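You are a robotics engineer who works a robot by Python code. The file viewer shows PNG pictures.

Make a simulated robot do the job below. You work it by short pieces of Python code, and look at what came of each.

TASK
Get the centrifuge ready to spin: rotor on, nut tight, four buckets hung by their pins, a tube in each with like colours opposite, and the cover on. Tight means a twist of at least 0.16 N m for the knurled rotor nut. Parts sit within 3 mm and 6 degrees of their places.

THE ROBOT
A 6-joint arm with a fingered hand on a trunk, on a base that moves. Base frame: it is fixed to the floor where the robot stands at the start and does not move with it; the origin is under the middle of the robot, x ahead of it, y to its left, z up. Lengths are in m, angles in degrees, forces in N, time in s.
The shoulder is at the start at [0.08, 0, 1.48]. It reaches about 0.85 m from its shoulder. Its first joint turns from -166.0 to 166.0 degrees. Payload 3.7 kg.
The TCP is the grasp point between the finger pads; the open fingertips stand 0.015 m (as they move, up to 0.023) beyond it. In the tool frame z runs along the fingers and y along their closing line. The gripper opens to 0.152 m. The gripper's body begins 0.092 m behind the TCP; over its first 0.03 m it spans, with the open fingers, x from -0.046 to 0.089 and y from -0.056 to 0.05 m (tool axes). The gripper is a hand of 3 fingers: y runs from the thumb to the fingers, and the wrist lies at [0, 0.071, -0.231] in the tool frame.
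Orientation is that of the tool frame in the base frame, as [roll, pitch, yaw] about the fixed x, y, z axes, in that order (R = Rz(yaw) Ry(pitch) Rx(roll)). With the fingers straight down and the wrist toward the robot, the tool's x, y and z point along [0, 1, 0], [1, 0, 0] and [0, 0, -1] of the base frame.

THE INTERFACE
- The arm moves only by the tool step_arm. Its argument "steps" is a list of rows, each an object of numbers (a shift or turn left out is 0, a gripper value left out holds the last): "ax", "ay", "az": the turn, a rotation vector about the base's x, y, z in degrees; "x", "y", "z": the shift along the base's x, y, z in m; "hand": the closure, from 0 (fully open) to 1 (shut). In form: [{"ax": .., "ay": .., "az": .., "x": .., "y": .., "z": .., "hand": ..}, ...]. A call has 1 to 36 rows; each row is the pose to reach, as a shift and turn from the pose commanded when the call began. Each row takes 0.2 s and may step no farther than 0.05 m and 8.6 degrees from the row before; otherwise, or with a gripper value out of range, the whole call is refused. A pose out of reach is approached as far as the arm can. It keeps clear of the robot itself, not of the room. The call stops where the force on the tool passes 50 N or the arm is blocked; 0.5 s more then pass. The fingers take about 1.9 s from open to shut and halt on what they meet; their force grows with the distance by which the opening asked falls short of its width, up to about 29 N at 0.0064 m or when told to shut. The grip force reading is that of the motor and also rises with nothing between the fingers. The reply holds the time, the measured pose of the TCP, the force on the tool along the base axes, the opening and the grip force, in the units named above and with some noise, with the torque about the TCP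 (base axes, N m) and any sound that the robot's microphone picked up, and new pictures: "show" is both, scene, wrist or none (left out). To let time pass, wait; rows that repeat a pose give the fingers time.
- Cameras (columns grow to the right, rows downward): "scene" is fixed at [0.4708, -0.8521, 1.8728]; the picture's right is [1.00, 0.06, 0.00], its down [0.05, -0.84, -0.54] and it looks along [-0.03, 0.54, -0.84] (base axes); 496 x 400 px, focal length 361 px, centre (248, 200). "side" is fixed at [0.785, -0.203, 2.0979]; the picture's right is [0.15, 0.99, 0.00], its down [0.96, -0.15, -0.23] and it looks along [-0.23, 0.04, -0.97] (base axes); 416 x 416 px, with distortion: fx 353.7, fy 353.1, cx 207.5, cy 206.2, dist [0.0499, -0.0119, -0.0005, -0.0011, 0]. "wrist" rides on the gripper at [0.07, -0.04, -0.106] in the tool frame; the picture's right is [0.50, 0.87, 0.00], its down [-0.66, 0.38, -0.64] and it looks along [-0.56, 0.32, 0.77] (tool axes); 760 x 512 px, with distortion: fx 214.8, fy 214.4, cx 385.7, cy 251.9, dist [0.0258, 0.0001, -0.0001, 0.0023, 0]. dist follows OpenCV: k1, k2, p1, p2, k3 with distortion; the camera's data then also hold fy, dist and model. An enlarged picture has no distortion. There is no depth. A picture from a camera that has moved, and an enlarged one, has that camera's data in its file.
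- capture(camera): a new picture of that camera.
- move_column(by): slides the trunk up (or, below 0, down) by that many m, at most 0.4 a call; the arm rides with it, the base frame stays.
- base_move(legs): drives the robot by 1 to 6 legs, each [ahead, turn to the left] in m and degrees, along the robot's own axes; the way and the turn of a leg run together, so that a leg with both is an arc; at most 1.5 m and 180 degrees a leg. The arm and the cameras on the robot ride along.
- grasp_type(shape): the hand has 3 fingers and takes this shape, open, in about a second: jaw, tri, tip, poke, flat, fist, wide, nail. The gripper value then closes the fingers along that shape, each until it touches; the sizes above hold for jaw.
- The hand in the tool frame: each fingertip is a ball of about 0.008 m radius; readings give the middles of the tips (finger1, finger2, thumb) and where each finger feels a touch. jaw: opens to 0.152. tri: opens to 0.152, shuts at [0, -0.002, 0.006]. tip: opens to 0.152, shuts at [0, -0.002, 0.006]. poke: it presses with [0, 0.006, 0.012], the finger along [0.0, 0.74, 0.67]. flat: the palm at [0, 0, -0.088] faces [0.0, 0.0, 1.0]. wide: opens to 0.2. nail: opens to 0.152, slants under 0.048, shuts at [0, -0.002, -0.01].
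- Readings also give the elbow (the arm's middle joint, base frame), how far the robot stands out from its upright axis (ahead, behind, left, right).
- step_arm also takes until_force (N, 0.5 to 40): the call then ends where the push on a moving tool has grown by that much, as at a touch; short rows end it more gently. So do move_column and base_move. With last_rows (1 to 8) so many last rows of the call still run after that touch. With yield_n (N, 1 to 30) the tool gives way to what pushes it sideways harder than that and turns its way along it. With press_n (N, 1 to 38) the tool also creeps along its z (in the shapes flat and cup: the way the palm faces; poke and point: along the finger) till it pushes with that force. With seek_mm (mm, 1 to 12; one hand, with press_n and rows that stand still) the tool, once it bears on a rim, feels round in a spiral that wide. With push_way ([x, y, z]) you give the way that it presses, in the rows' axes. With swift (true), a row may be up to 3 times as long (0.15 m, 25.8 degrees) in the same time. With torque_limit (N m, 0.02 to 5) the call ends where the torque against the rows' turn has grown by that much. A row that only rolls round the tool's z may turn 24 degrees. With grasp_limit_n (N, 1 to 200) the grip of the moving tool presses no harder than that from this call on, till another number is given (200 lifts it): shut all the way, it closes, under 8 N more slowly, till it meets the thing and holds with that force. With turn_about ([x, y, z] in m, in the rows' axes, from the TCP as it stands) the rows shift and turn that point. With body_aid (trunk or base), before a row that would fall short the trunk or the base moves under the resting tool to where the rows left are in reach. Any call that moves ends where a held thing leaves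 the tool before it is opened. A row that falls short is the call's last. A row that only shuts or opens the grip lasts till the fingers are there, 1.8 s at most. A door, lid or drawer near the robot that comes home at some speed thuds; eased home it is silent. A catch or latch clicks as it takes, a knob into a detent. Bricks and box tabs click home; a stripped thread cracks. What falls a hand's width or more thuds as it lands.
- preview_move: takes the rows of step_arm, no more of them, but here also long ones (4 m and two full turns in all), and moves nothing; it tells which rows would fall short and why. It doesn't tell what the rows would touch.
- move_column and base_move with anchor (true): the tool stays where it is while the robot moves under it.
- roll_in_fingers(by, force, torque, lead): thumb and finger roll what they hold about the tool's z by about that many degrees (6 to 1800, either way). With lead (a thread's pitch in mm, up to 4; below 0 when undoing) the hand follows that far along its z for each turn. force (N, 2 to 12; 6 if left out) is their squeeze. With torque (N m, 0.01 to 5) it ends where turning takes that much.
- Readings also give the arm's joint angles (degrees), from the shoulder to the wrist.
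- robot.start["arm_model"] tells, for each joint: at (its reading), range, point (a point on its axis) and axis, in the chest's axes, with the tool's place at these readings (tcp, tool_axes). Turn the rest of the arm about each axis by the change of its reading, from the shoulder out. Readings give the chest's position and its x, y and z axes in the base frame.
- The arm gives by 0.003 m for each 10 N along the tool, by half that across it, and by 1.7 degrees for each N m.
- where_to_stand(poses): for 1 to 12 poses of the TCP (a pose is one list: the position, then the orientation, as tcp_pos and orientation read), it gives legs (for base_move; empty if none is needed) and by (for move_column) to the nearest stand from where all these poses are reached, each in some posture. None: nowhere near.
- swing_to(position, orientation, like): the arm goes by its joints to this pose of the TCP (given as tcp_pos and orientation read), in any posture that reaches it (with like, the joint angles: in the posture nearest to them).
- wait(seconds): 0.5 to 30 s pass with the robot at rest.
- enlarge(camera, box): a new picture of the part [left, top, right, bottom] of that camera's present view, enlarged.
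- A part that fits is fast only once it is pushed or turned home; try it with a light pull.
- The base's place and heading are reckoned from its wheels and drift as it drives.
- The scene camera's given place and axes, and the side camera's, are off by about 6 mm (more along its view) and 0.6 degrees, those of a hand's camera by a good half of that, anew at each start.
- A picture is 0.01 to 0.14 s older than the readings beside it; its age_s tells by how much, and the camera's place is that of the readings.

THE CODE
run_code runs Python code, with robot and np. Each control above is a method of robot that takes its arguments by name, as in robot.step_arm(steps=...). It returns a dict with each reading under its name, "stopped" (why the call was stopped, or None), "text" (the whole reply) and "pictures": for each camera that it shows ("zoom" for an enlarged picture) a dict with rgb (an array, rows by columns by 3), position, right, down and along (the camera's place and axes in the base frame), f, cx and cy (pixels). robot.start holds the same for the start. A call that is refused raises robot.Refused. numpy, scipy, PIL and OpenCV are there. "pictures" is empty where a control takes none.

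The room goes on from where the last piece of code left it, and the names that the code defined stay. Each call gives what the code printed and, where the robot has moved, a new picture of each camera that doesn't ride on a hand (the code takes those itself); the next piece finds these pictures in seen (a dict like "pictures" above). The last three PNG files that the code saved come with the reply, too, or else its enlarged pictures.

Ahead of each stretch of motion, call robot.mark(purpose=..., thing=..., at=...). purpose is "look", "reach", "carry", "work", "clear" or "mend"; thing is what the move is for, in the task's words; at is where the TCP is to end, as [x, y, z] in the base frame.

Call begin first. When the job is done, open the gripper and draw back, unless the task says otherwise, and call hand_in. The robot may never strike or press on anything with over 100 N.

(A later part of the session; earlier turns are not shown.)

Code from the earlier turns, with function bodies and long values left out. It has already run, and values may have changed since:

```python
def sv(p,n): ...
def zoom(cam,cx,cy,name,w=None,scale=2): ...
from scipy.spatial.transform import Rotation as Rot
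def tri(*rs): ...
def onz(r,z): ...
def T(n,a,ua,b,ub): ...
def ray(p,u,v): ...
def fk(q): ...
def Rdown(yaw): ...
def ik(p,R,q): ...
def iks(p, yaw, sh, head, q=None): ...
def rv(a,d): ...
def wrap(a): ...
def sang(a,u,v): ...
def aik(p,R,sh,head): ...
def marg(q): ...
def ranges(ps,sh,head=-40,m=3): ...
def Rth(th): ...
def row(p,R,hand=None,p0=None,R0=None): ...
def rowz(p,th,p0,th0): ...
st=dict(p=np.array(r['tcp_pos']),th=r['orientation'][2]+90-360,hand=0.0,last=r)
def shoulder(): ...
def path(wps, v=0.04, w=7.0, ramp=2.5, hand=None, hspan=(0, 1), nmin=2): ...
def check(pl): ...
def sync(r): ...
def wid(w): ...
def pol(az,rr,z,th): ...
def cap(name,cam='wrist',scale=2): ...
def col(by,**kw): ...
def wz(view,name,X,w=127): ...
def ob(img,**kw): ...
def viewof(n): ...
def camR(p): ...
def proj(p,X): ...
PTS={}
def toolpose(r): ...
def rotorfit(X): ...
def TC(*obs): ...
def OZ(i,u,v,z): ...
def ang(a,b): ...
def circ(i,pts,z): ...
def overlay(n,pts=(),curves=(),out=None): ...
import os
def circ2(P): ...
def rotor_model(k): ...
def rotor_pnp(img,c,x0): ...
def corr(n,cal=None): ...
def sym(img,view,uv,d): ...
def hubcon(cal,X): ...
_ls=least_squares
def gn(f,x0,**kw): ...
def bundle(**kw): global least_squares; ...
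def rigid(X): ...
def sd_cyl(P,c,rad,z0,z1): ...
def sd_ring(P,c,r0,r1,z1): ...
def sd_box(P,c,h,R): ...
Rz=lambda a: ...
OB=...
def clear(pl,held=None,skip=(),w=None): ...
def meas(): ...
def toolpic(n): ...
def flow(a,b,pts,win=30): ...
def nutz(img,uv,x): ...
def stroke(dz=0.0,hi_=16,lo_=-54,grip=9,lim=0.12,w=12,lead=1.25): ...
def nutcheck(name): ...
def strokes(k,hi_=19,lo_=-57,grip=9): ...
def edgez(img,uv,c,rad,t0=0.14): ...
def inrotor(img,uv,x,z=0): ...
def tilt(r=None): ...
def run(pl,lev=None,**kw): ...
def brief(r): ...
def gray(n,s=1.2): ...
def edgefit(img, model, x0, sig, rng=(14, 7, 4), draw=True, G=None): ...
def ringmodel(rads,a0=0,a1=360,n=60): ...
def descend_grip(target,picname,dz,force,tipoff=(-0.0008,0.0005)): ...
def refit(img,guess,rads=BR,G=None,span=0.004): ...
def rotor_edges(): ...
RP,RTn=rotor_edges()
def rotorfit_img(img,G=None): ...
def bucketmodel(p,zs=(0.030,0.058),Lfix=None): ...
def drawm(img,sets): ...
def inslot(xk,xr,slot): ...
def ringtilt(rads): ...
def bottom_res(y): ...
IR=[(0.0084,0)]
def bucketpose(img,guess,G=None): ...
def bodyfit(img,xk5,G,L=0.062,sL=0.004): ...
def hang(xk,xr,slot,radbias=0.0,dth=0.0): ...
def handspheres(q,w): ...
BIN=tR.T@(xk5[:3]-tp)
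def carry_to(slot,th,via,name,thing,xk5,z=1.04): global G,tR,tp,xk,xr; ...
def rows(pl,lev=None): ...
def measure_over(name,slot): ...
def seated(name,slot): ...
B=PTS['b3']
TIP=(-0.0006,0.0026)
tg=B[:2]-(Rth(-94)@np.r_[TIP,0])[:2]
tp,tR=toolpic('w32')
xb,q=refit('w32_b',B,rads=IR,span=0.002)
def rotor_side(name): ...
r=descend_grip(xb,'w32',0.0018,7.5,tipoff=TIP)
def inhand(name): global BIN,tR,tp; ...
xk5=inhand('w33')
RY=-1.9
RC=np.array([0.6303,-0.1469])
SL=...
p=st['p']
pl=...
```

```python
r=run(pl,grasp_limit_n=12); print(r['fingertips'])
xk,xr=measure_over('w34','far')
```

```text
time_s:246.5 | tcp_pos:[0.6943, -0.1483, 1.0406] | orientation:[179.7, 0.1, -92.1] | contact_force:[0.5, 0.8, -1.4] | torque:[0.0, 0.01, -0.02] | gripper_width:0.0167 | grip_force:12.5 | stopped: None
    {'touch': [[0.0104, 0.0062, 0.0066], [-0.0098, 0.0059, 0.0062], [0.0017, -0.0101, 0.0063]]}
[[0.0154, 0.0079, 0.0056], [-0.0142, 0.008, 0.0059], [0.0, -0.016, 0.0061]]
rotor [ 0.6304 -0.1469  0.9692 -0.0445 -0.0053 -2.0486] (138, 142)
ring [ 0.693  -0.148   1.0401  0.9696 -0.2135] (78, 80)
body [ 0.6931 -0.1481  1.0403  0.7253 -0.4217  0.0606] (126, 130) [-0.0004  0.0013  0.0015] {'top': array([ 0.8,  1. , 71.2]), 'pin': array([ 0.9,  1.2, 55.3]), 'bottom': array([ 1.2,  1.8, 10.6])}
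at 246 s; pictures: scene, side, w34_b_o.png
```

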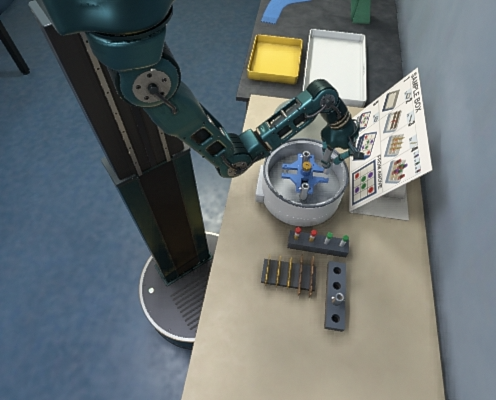

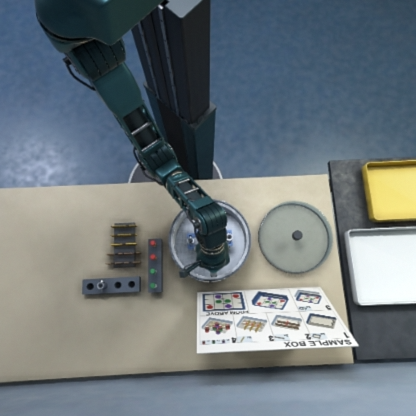

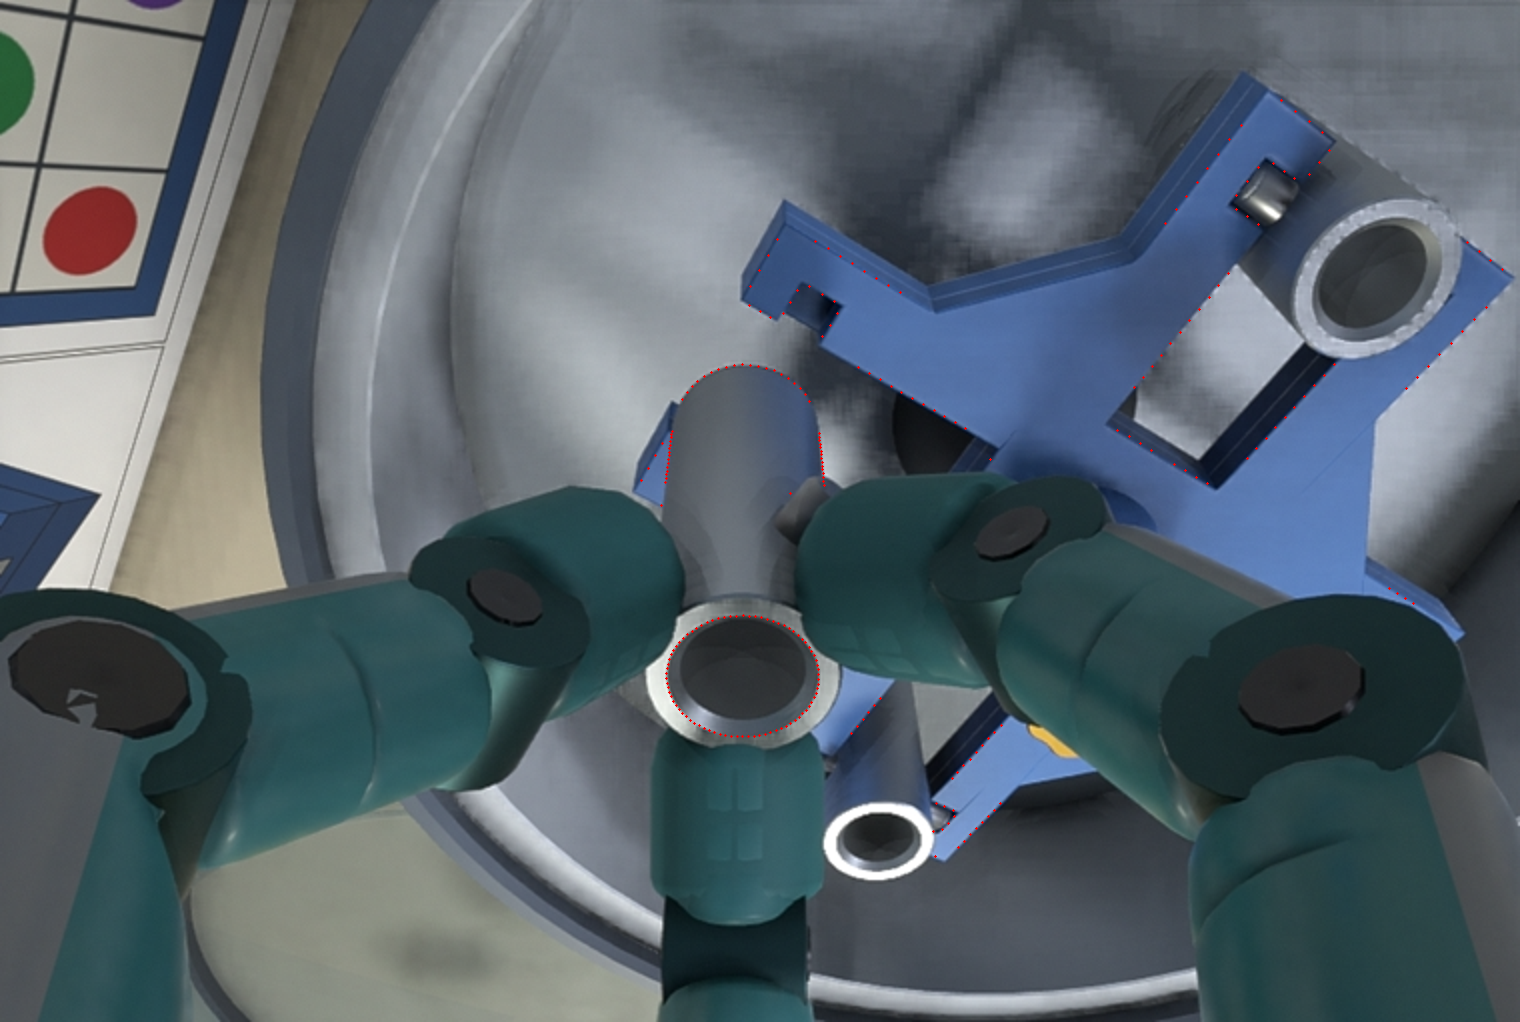

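```python
r=hang(xk,xr,'far')
seated('w35','far')
```

```text
time_s:250.5 | tcp_pos:[0.6938, -0.1492, 0.9862] | orientation:[179.3, -0.4, -92.0] | contact_force:[-0.5, -0.3, 0.5] | torque:[-0.02, 0.05, 0.03] | gripper_width:0.0174 | grip_force:12.9 | stopped: stopped in row 17: the force on the tool changed by as much as was asked; the commanded pose now lies on the row's line, as far along as the tool got
    {'touch': [[0.0092, 0.0069, 0.0064], [-0.0098, 0.0053, 0.0061], [0.001, -0.0099, 0.0056]]}
went down 0.054400000000000004 of 0.05689999999999999
rotor [ 0.6303 -0.1462  0.9687 -0.0911  0.5857 -2.2186] (128, 137)
[ 0.6929 -0.1489  0.9857  1.878   1.686 ] (80, 80) {'top': array([ 0.8, -0.3, 17.1]), 'pin': array([0.3, 0.2, 1.2]), 'bottom': array([ -1. ,   1.6, -42.9])}
at 251 s; pictures: scene, side, w35_b.png
```

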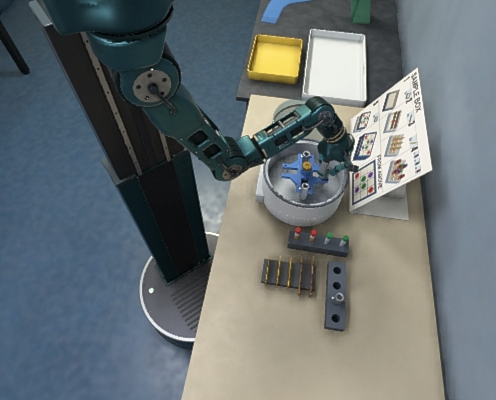

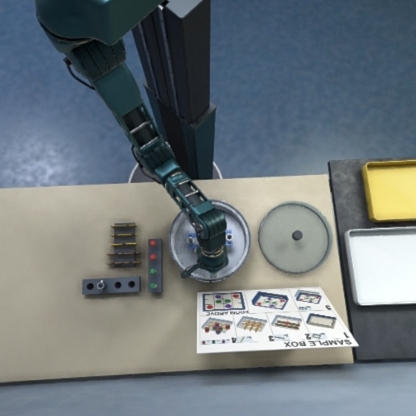

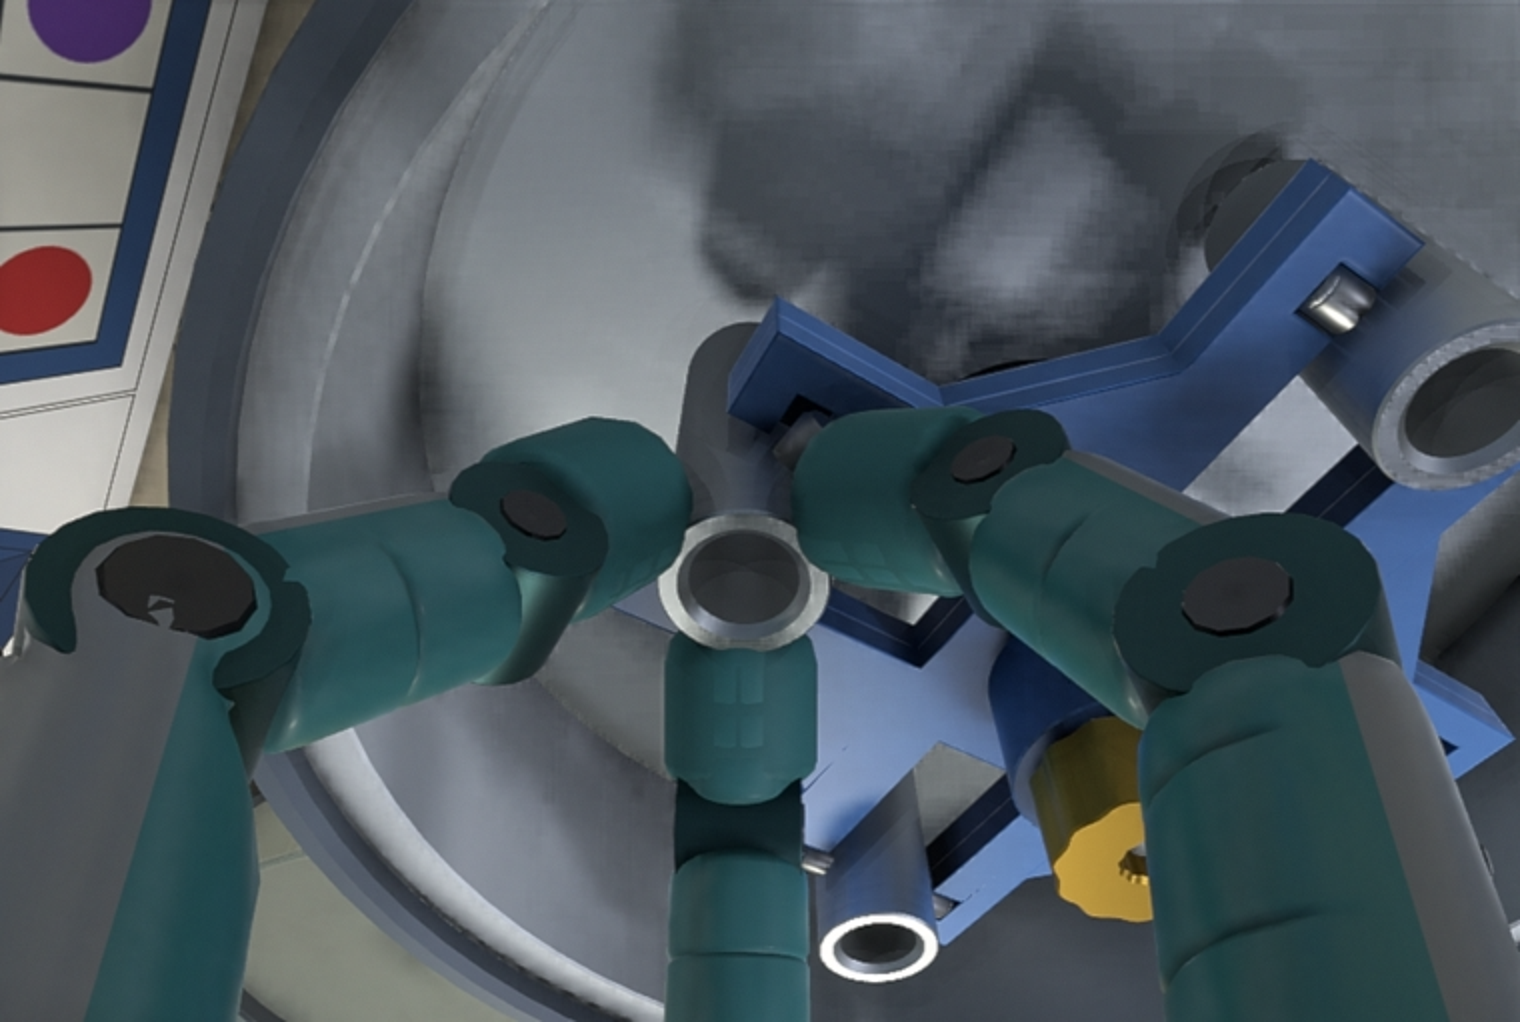

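```python
z=wz('w35','w35_pin',np.r_[SL['far']+[0,-0.014],0.968],w=70)
uv=proj(corr('sc'),np.r_[SL['far'],0.97])[0]; zoom('scene',uv[0],uv[1],'sc_p35',w=30)
```

```text
at 251 s; pictures: w35_pin.png, sc_p35.png
```

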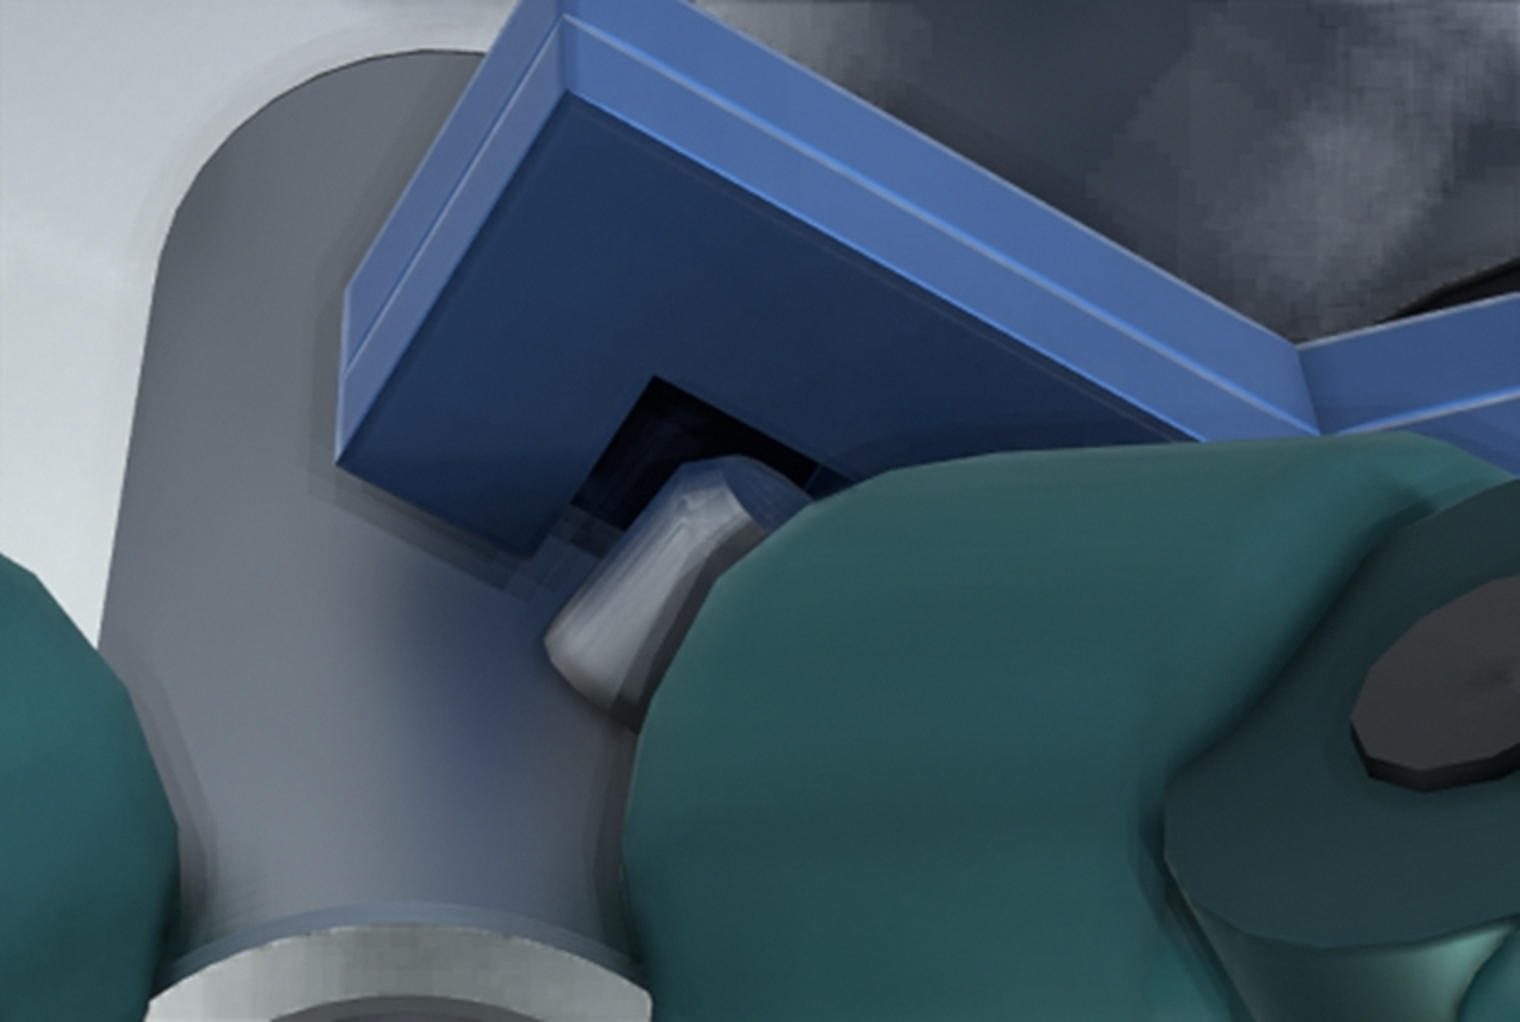

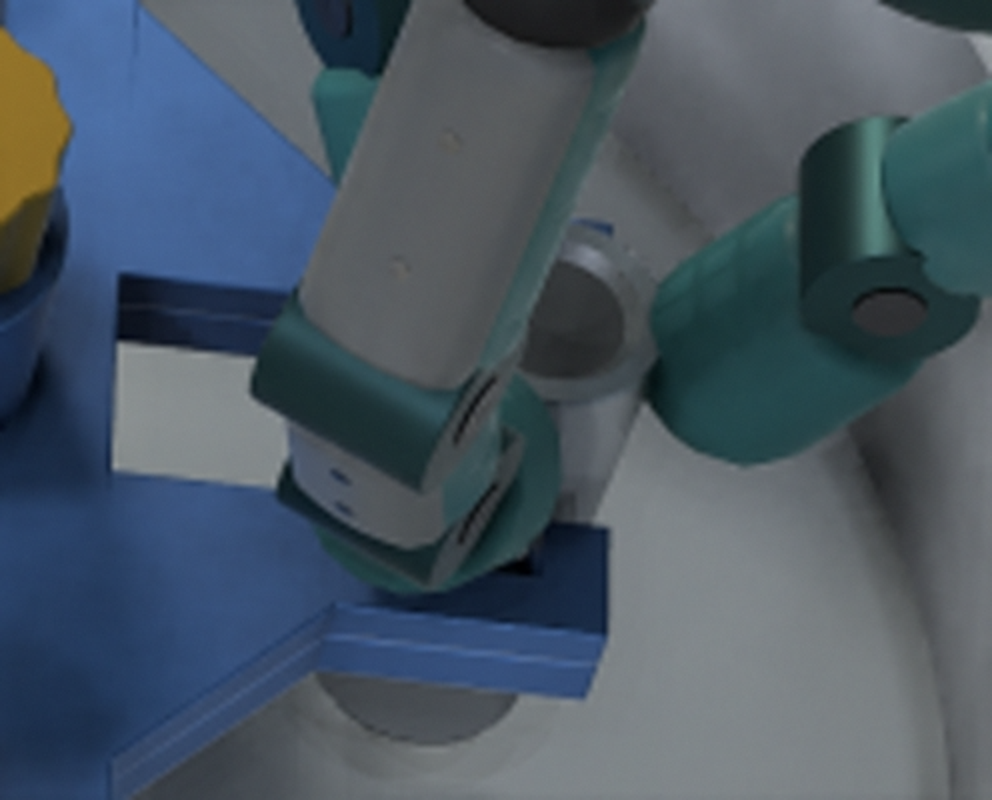

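```python
G=gray('w35_b'); xr,q,rm=rotorfit_img('w35_b',G); tp,tR=toolpic('w35'); xk5,q=bucketpose('w35_b',tp+tR@BIN,G)
Rr=Rot.from_euler('xyz',xr[3:],degrees=True).as_matrix()
for uv in [(654,376),(820,465),(535,553),(335,463)]:
    o,d=inrotor('w35_pin',uv,xr); print('pocket',((o-d*o[2]/d[2])*1000).round(1))
ax=Rot.from_rotvec(np.radians([xk5[3],xk5[4],0])).as_matrix()[:,2]; pc=Rr.T@(xk5[:3]-0.0159*ax-xr[:3]); print('pin centre',pc*1000)
o,d=inrotor('w35_pin',(772,508),xr); print('tip',(o+d*(-0.018+pc[1]-o[1])/d[1])*1000)
def pinres(y):
    e=np.array([np.sin(np.radians(y[0])),-np.cos(np.radians(y[0])),0]); c=pc+[0,0,y[1]/1000]; out=[]
    for uv in [(545,638),(610,556),(678,469)]:
        o,d=inrotor('w35_pin',uv,xr); n=np.cross(e,d); n/=np.linalg.norm(n); out.append(abs((o-c)@n)*1000-3)
    return np.r_[out,y[1]*0.3]
s=_ls(pinres,[0,0]); print(s.x,s.fun)
```

```text
pocket [ 65.5 -18.9   0. ]
pocket [ 60.  -18.9   0. ]
pocket [ 65.6 -12.4   0. ]
pocket [ 71.9 -12.    0. ]
pin centre [62.2187  0.2456  1.8189]
tip [ 60.9818 -17.7544   1.7073]
[-4.6796  0.0235] [-0.0126 -0.0093  0.0152  0.007 ]
at 251 s; pictures: none, as the robot has not moved
```

```python
robot.mark(purpose='carry',thing='third bucket',at=[0.6935,-0.149,0.983])
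p=st['p'].copy(); th=st['th']
pl=[(np.r_[p+[-0.0002,0,-0.0003],th+2],None),(np.r_[p+[-0.0003,0,-0.001],th+4.3],None),(np.r_[p+[-0.0003,0,-0.0028],th+4.6],None),(np.r_[p+[-0.0003,0,-0.0048],th+4.6],None)]
r=run(pl,until_force=3); seated('w36','far')
```

```text
time_s:251.8 | tcp_pos:[0.6925, -0.1501, 0.9812] | orientation:[179.5, -0.6, -87.3] | contact_force:[0.1, -0.5, 0.5] | torque:[-0.03, 0.0, 0.01] | gripper_width:0.0174 | grip_force:12.1 | stopped: None
    {'touch': [[0.0097, 0.006, 0.0067], [-0.0098, 0.0054, 0.0065], [0.0007, -0.0096, 0.0055]]}
rotor [ 0.6313 -0.146   0.9684 -0.6091  0.307  -2.1393] (89, 96)
[ 0.6927 -0.1479  0.9803  0.0858  1.3594] (80, 80) {'top': array([-0.4,  0.4, 11.9]), 'pin': array([-0.8,  0.4, -4. ]), 'bottom': array([ -1.8,   0.4, -48.1])}
at 252 s; pictures: scene, side, w36_b.png
```

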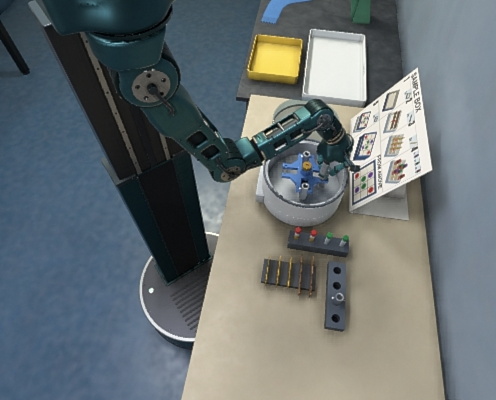

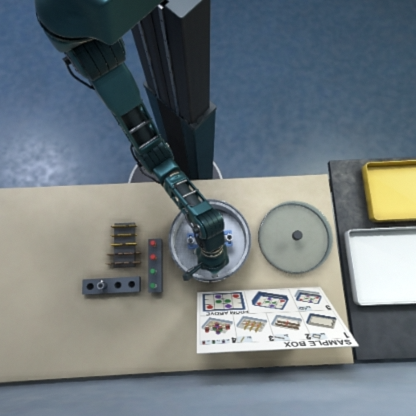

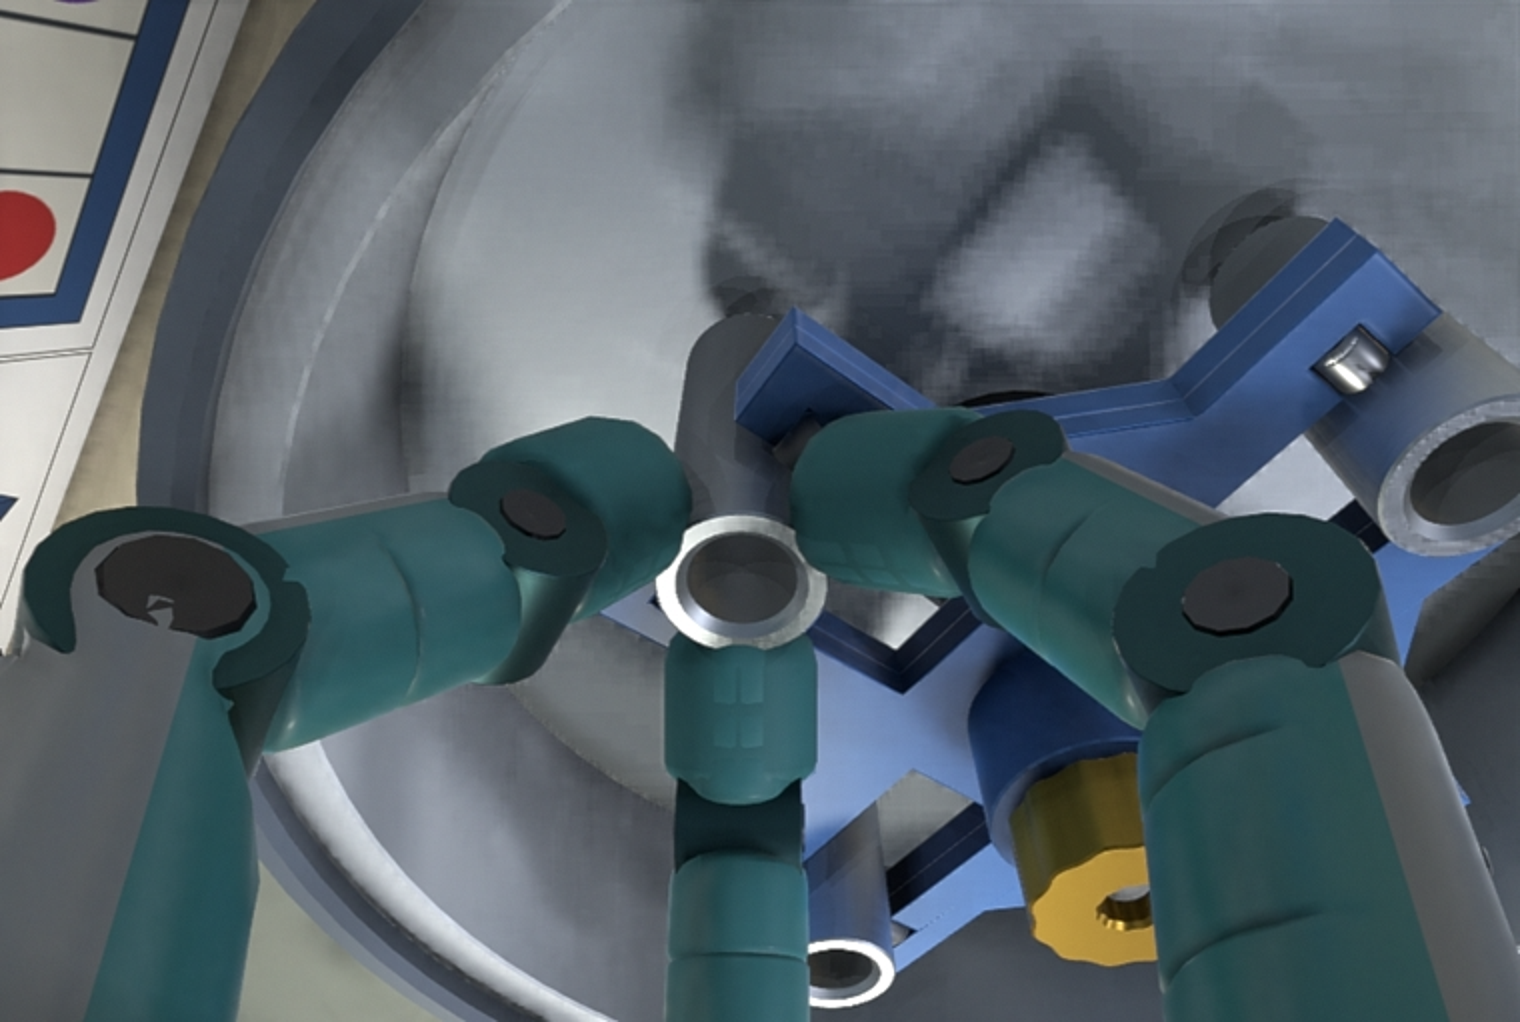

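```python
robot.mark(purpose='clear',thing='third bucket',at=[0.693,-0.150,1.02])
r=run([(np.r_[st['p']+[0,0,0.0007],st['th']],wid(0.032))]*2); print(r['fingertips'])
OB['bF']=lambda P:sd_cyl(P,SL['far'],0.011,0.92,0.983)
B=PTS['b2']; p=st['p']; TIP=(-0.0005,0.002); TH=-121; tg=B[:2]-(Rth(TH)@np.r_[TIP,0])[:2]
pl=path([[p[0],p[1]-0.001,1.015,1],[0.703,-0.22,1.035,-22],[0.72,-0.37,1.02,-72],[0.729,-0.48,0.98,-110],[tg[0],tg[1]+0.002,0.957,TH],[tg[0],tg[1],0.943,TH]],v=0.032,w=8,ramp=3)
print(check(pl),clear(pl))
sh,hd=shoulder()
for z in (0.98,1.04,1.055): print(z,aik(np.r_[SL['near'],z],Rth(-29),sh,hd))
```

```text
time_s:253.5 | tcp_pos:[0.6926, -0.1499, 0.9813] | orientation:[179.5, -0.5, -87.3] | contact_force:[-0.2, 0.2, 1.5] | torque:[0.01, -0.01, 0.01] | gripper_width:0.0337 | grip_force:0.0 | stopped: None
    {'touch': [None, [-0.0244, 0.0107, 0.0161], None]}
[[0.0206, 0.0119, 0.0059], [-0.0224, 0.0132, 0.0055], [0.0003, -0.0241, 0.0055]]
(20, np.float64(10.7), 15, array([ -43.,   30.,   71.,  -41., -104.,  -90.])) {'bowl': (11, 0), 'hub': (25, 0), 'rotor': (2, 0), 'b2': (13, 19), 'nut': (24, 0), 'bF': (3, 0)}
0.98 [ -96.6742    5.3537  107.5083  -39.0203  -98.6127 -115.4856]
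1.04 [ -96.6742    9.0932  116.6183  -41.0194 -108.471  -123.976 ]
1.055 [ -96.6742   10.3727  118.5713  -41.7844 -110.8958 -126.2466]
at 254 s; pictures: scene, side
```

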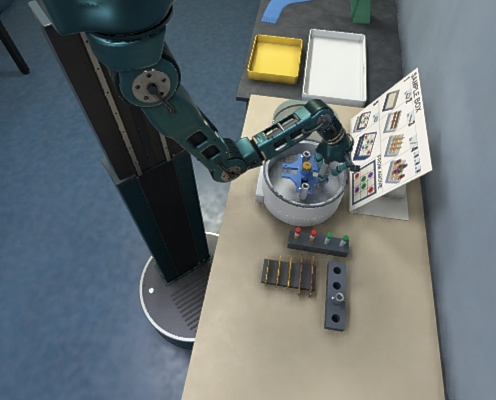

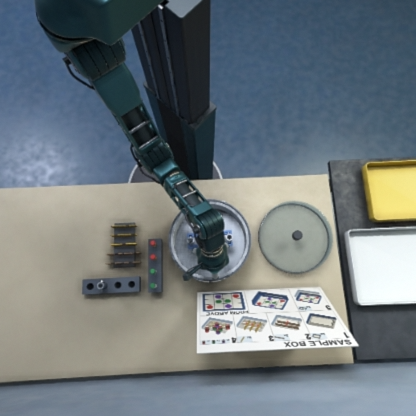

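```python
robot.mark(purpose='reach',thing='fourth bucket',at=[float(tg[0]),float(tg[1]),0.921])
r=run(pl,lev=(tilt(),3,14)); print(tilt(),r['fingertips'])
cap('w37'); os.remove('w37.png'); tp,tR=toolpic('w37'); print(tp); wz('w37','w37_b',B-[0,0,0.01],w=200)
xb,q=refit('w37_b',B,rads=IR,span=0.002); print(xb,q,xb-tp)
zoom('side',209,238,'si_r37'); print(rotor_side('si_r37'))
```

```text
time_s:258.0 | tcp_pos:[0.73, -0.5181, 0.9435] | orientation:[-180.0, -0.3, 149.1] | contact_force:[-0.5, 0.0, -0.2] | torque:[-0.01, 0.02, -0.05] | gripper_width:0.0318 | grip_force:0.0 | stopped: None
[-0.1541 -0.2574 -0.    ] [[0.0206, 0.0119, 0.0059], [-0.0226, 0.0117, 0.0071], [0.0003, -0.0241, 0.0055]]
[ 0.7285 -0.52    0.9442]
[ 0.7295 -0.5187  0.9187] (35, 40) [ 0.001   0.0014 -0.0255]
(array([ 0.6301, -0.1466, -2.3847]), (305, 312))
at 258 s; pictures: scene, side, w37_b.png, si_r37.png
```

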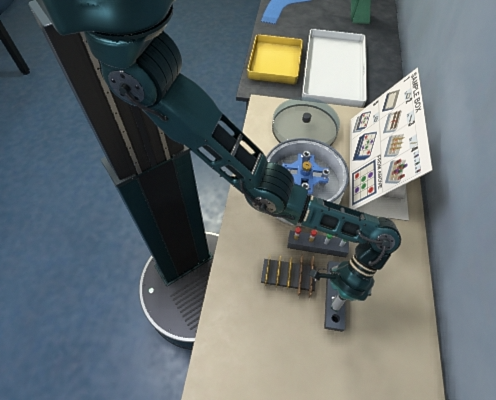

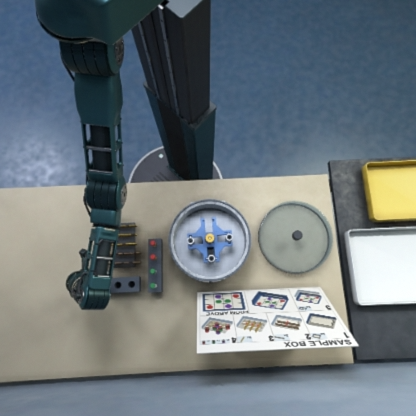

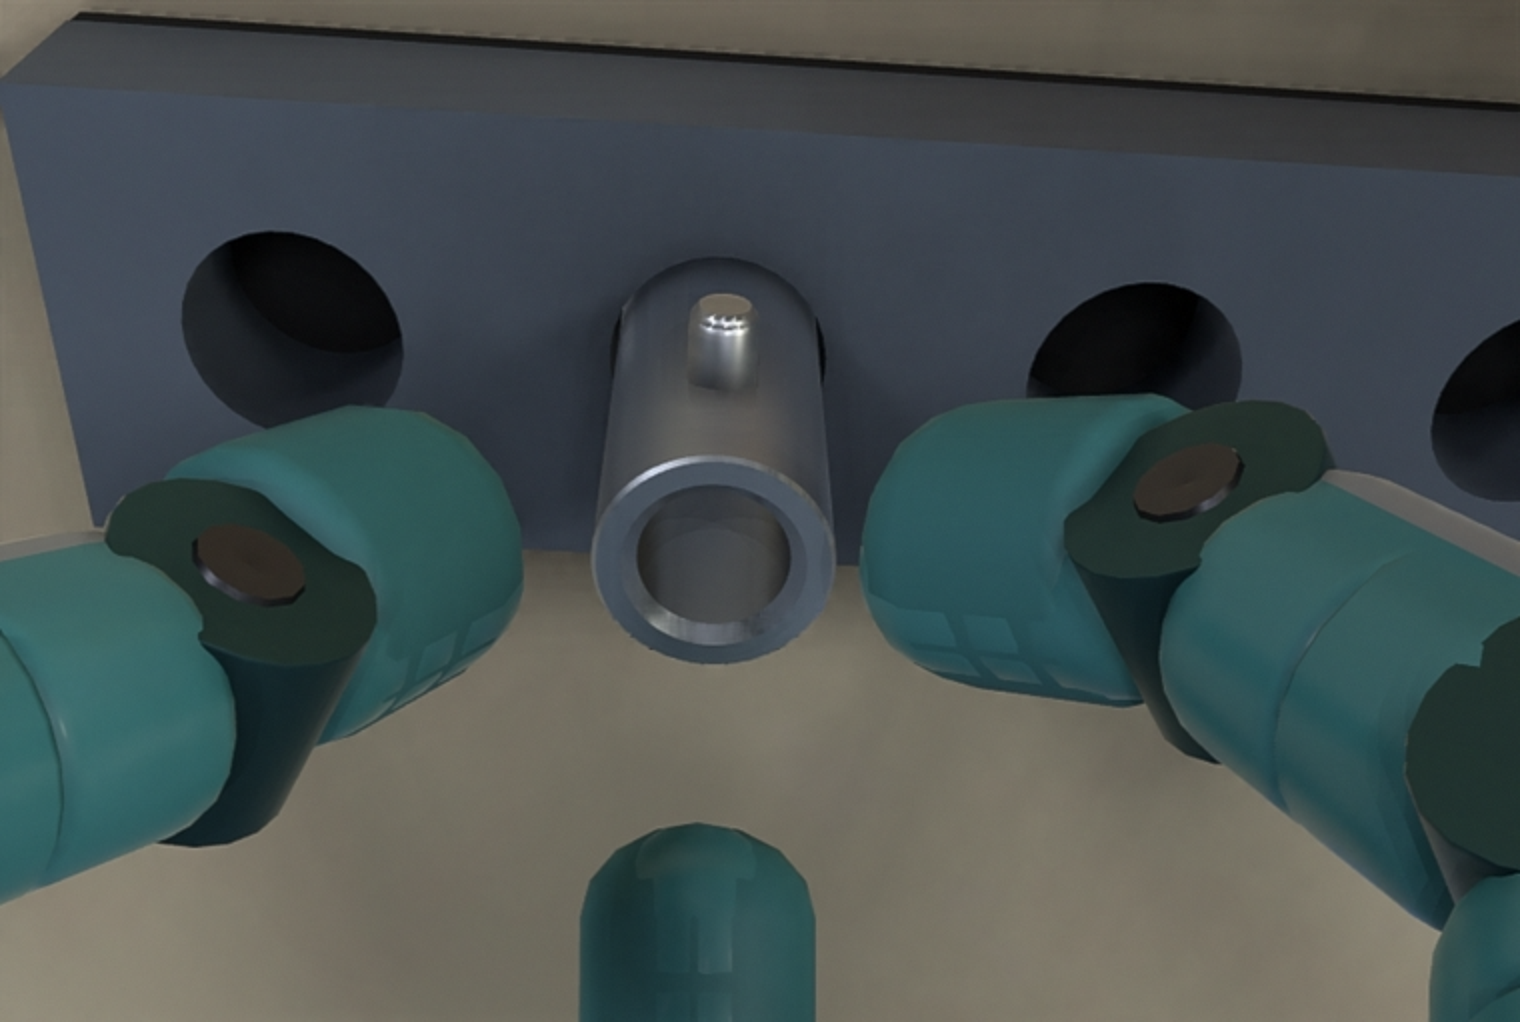

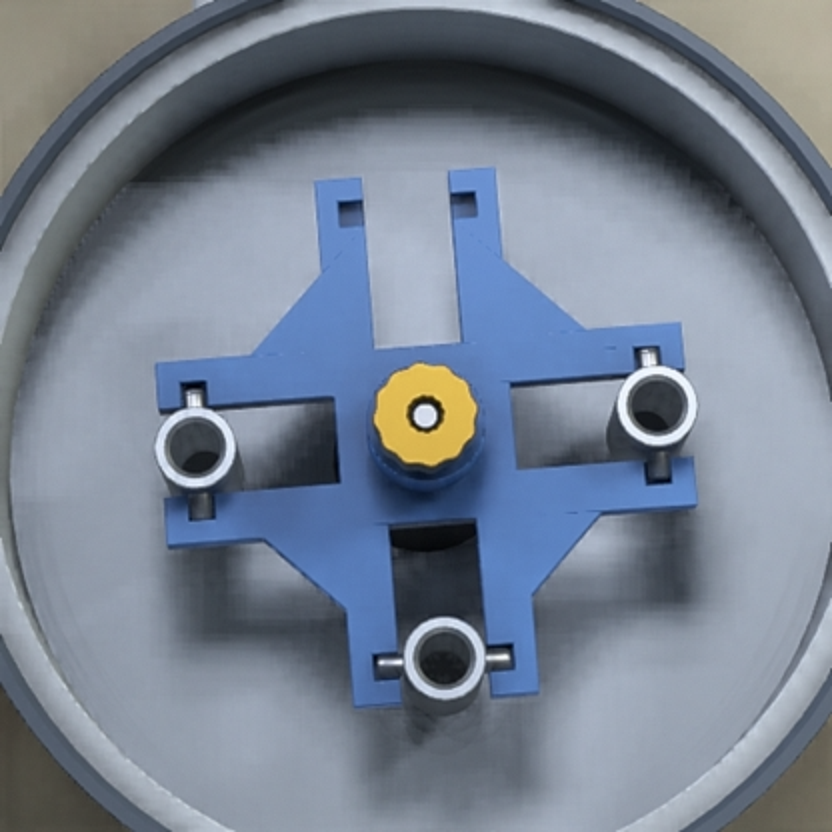

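```python
r=descend_grip(xb,'w37',0.0026,7.5,tipoff=TIP)
xk5=inhand('w38')
```

```text
shift [-0.0004 -0.0001 -0.0229]
{'brack': (29, 4), 'b2': (2, 3)}
time_s:260.6 | tcp_pos:[0.7291, -0.5181, 0.9202] | orientation:[-180.0, -0.2, 149.2] | contact_force:[0.0, -0.8, 0.3] | torque:[-0.01, -0.04, 0.01] | gripper_width:0.0182 | grip_force:7.5 | stopped: None
    {'mean force': [0.44, -0.03, 0.65], 'touch': [[0.0102, 0.0063, 0.0063], [-0.0102, 0.007, 0.0067], [0.0014, -0.009, 0.006]]}
[[0.016, 0.0089, 0.0057], [-0.0149, 0.0088, 0.0061], [0.0001, -0.0149, 0.0065]] [0.0006 0.002  0.0169]
[ 0.7279 -0.5205  0.9197]
[ 0.7292 -0.5187  0.9179 -0.3031 -0.1611] (65, 80) [-0.0002  0.0022  0.0018]
at 261 s; pictures: scene, side, w38_b.png
```

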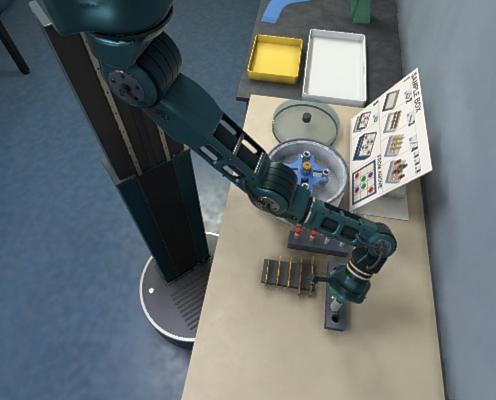

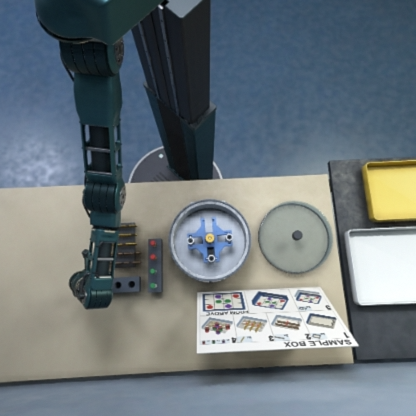

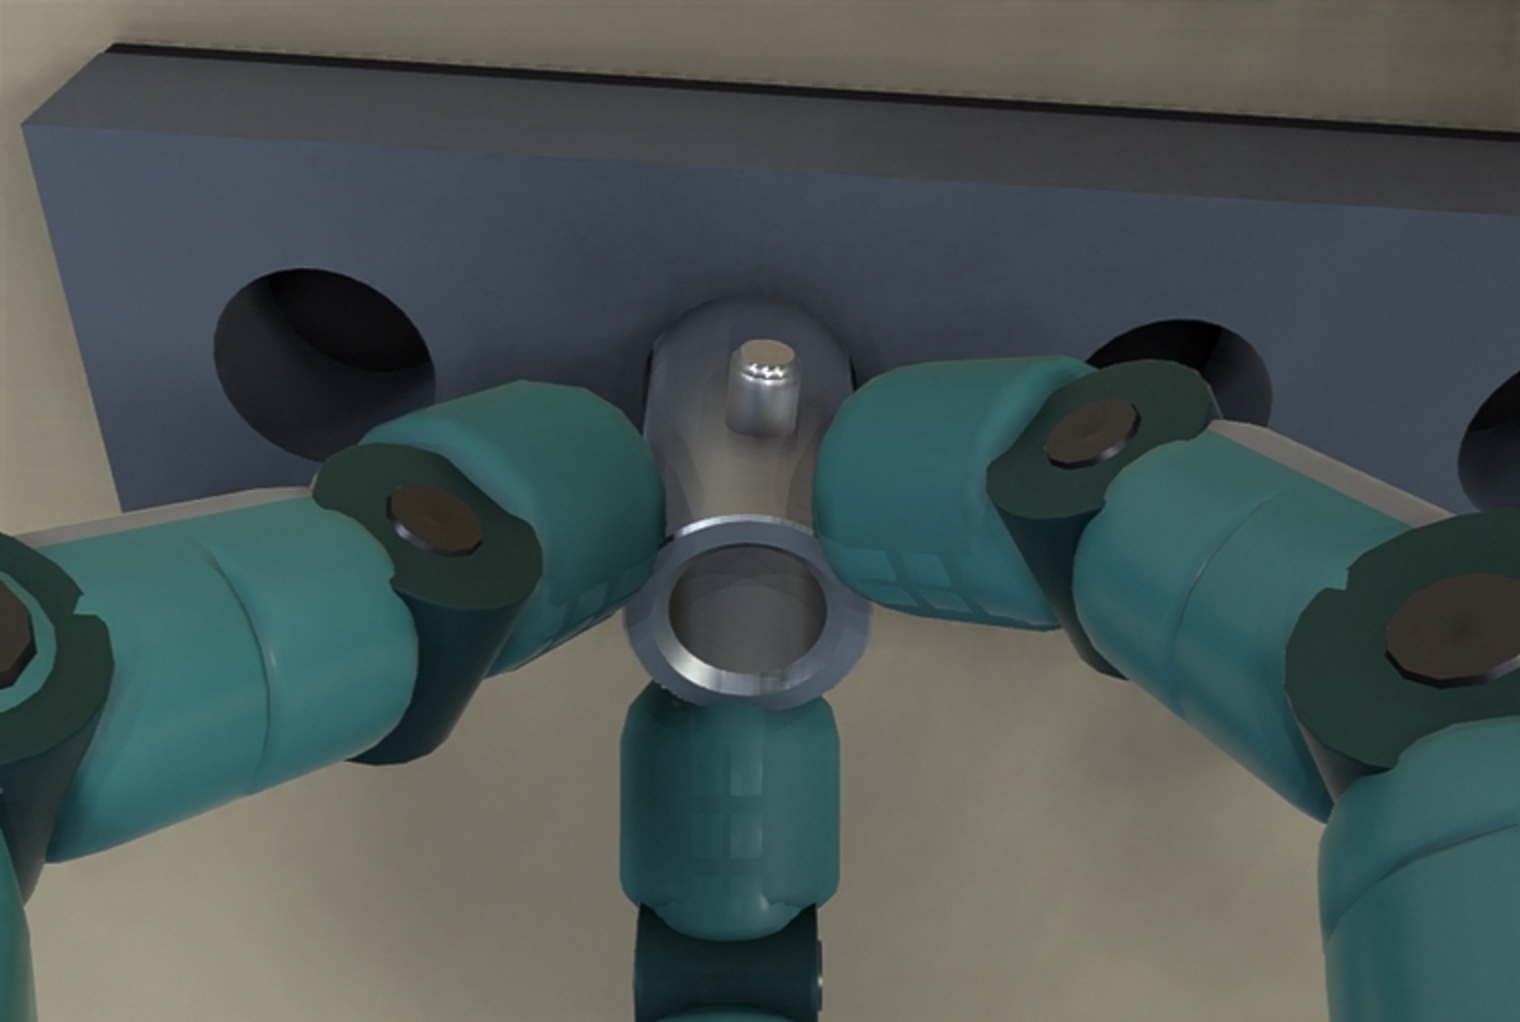

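```python
def pindir(img,uv,x):
    ax=Rot.from_rotvec(np.radians([x[3],x[4],0])).as_matrix()[:,2]; c=x[:3]-0.0159*ax; P=OZ(img,*uv,c[2]); return ang(c,P),np.linalg.norm(P-c)
pd,l=pindir('w38_b',(767,353),xk5); print(pd,l,pindir('w37_b',(725,305),np.r_[xb,0,0]))
RY=-2.4; SL={k:RC+0.0619*np.array([np.cos(np.radians(RY+a)),np.sin(np.radians(RY+a))]) for k,a in dict(far=0,left=90,near=180,right=270).items()}
THP=TH+wrap((RY+270)-pd); print(THP)
del OB['b2']; p=st['p']
pl=carry_to('near',THP,[[p[0]-0.004,p[1]+0.012,1.005,-110],[0.68,-0.40,1.045,-66],[0.60,-0.255,1.056,-33],[0.572,-0.168,1.052,THP]],'w39','fourth bucket',xk5)
```

```text
173.67031940796969 0.017947419195056966 (np.float64(175.750783680705), np.float64(0.017874936364018077))
-27.07031940796969
(23, np.float64(6.6), 20, array([ -94.,    8.,  121.,  -40., -108., -129.])) {'bowl': (15, 16), 'rotor': (11, 22), 'bR': (28, 18)}
at 261 s; pictures: none, as the robot has not moved
```

```python
r=run(pl,grasp_limit_n=12); print(r['fingertips'])
xk,xr=measure_over('w39','near')
```

```text
time_s:265.8 | tcp_pos:[0.571, -0.1461, 1.0402] | orientation:[-179.8, -0.1, -117.2] | contact_force:[0.8, 0.5, -0.1] | torque:[-0.02, -0.01, 0.02] | gripper_width:0.019 | grip_force:12.1 | stopped: None
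    {'touch': [[0.0095, 0.0074, 0.0052], [-0.0104, 0.0059, 0.0042], [0.0014, -0.0094, 0.004]]}
[[0.0148, 0.009, 0.0053], [-0.0147, 0.0077, 0.0056], [0.0001, -0.0135, 0.0048]]
rotor [ 0.6306 -0.1482  0.9695  0.0363 -0.0042 -2.3854] (96, 107)
ring [ 0.5696 -0.1457  1.0393 -0.1312 -1.1563] (79, 80)
body [ 0.5696 -0.1459  1.0395 -0.3555 -0.9531  0.0603] (128, 130) [-0.0003  0.0023  0.0014] {'top': array([-0.8,  0.2, 70.1]), 'pin': array([-1.1,  0.3, 54.2]), 'bottom': array([-1.8,  0.5,  9.8])}
at 266 s; pictures: scene, side, w39_b_o.png
```

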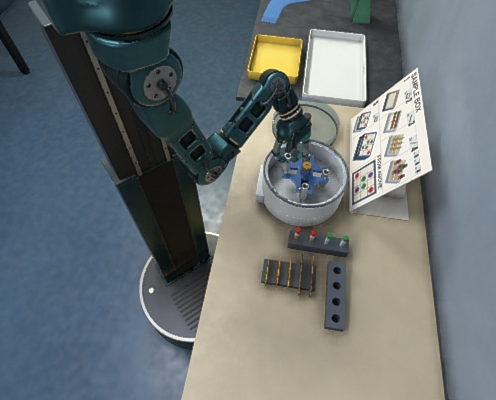

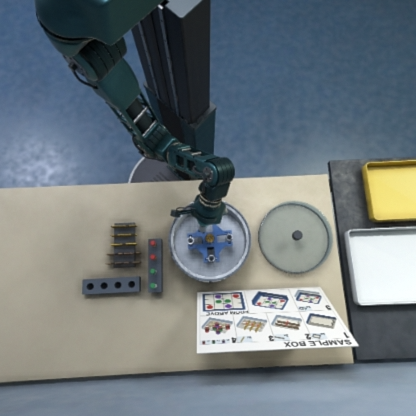

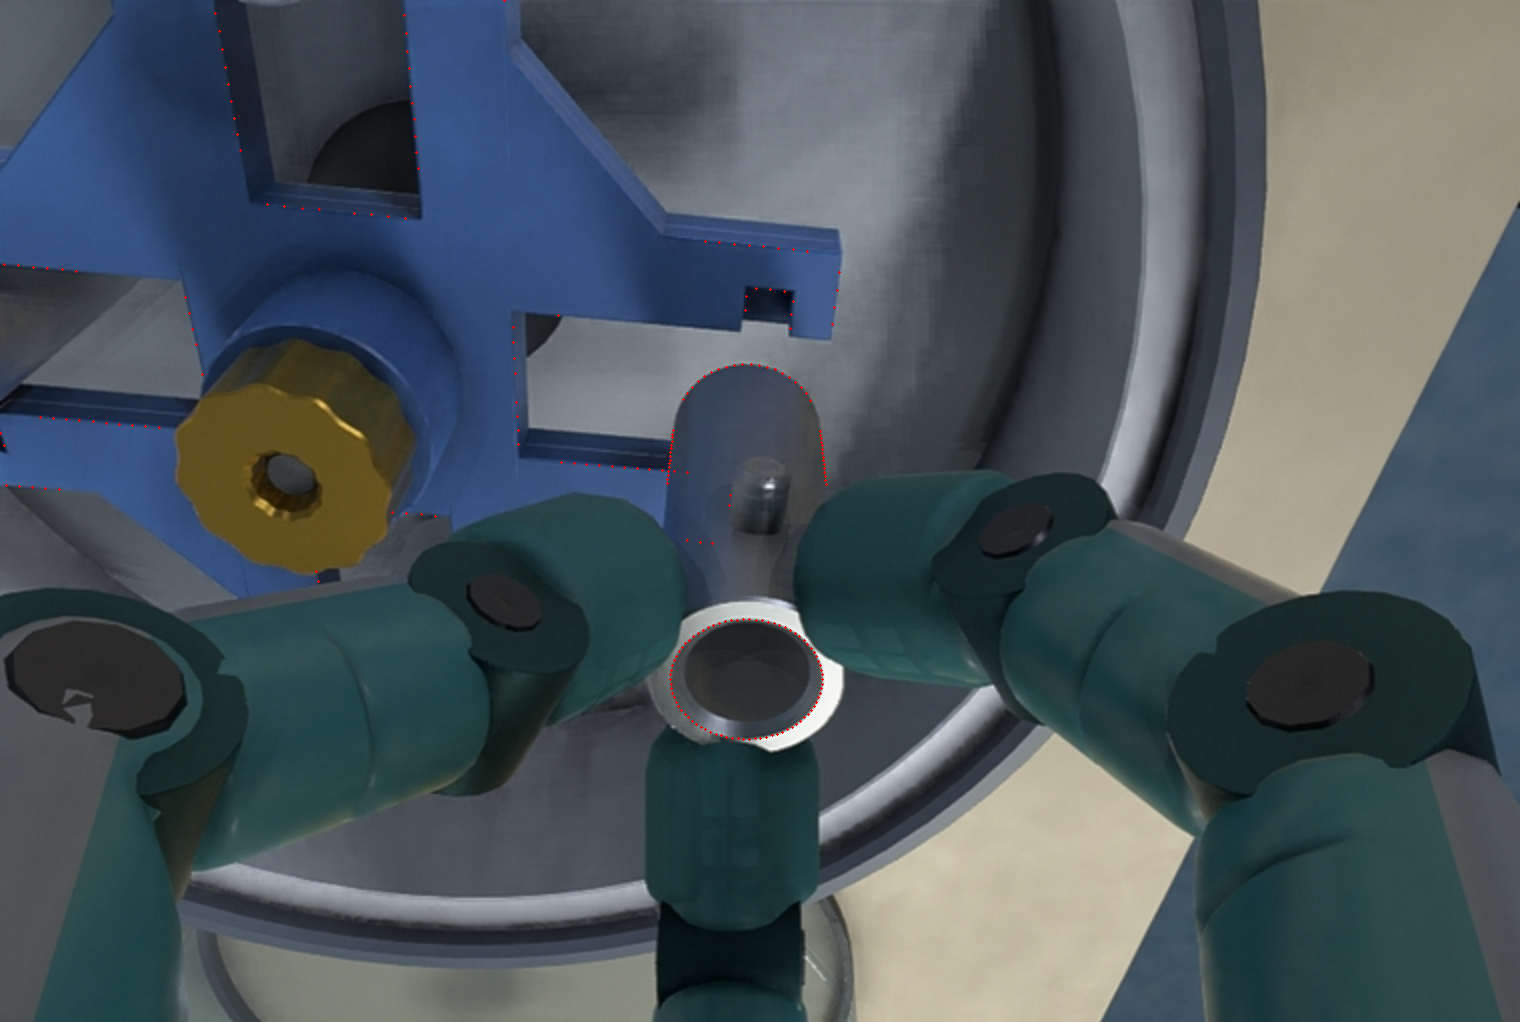

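```python
import shutil; shutil.copy('w39_b_o.png','w39_b.png')
pd,l=pindir('w39_b',(764,467),xk); dth=float(np.clip(wrap(xr[5]+270-pd),-3,3)); print(pd,l,dth); os.remove('w39_b.png')
r=hang(xk,xr,'near',dth=dth)
seated('w40','near')
```

```text
-93.81243294658083 0.017952266727553973 1.4270635923551254
time_s:269.7 | tcp_pos:[0.5694, -0.1467, 0.9822] | orientation:[179.1, 0.2, -115.2] | contact_force:[1.6, 0.2, 1.1] | torque:[0.01, -0.04, -0.01] | gripper_width:0.0184 | grip_force:12.5 | stopped: None
    {'touch': [[0.0109, 0.0077, 0.0051], [-0.0095, 0.0056, 0.006], [0.0009, -0.0085, 0.0049]]}
went down 0.05800000000000005 of 0.0558
rotor [ 0.6304 -0.1476  0.9681  0.0785 -0.0119 -2.0978] (82, 91)
[ 0.5678 -0.1449  0.9806 -0.2579 -0.589 ] (79, 80) {'top': array([ 0.7, -0.4, 12.4]), 'pin': array([ 0.5, -0.3, -3.5]), 'bottom': array([  0. ,  -0.1, -47.6])}
at 270 s; pictures: scene, side, w40_b.png
```

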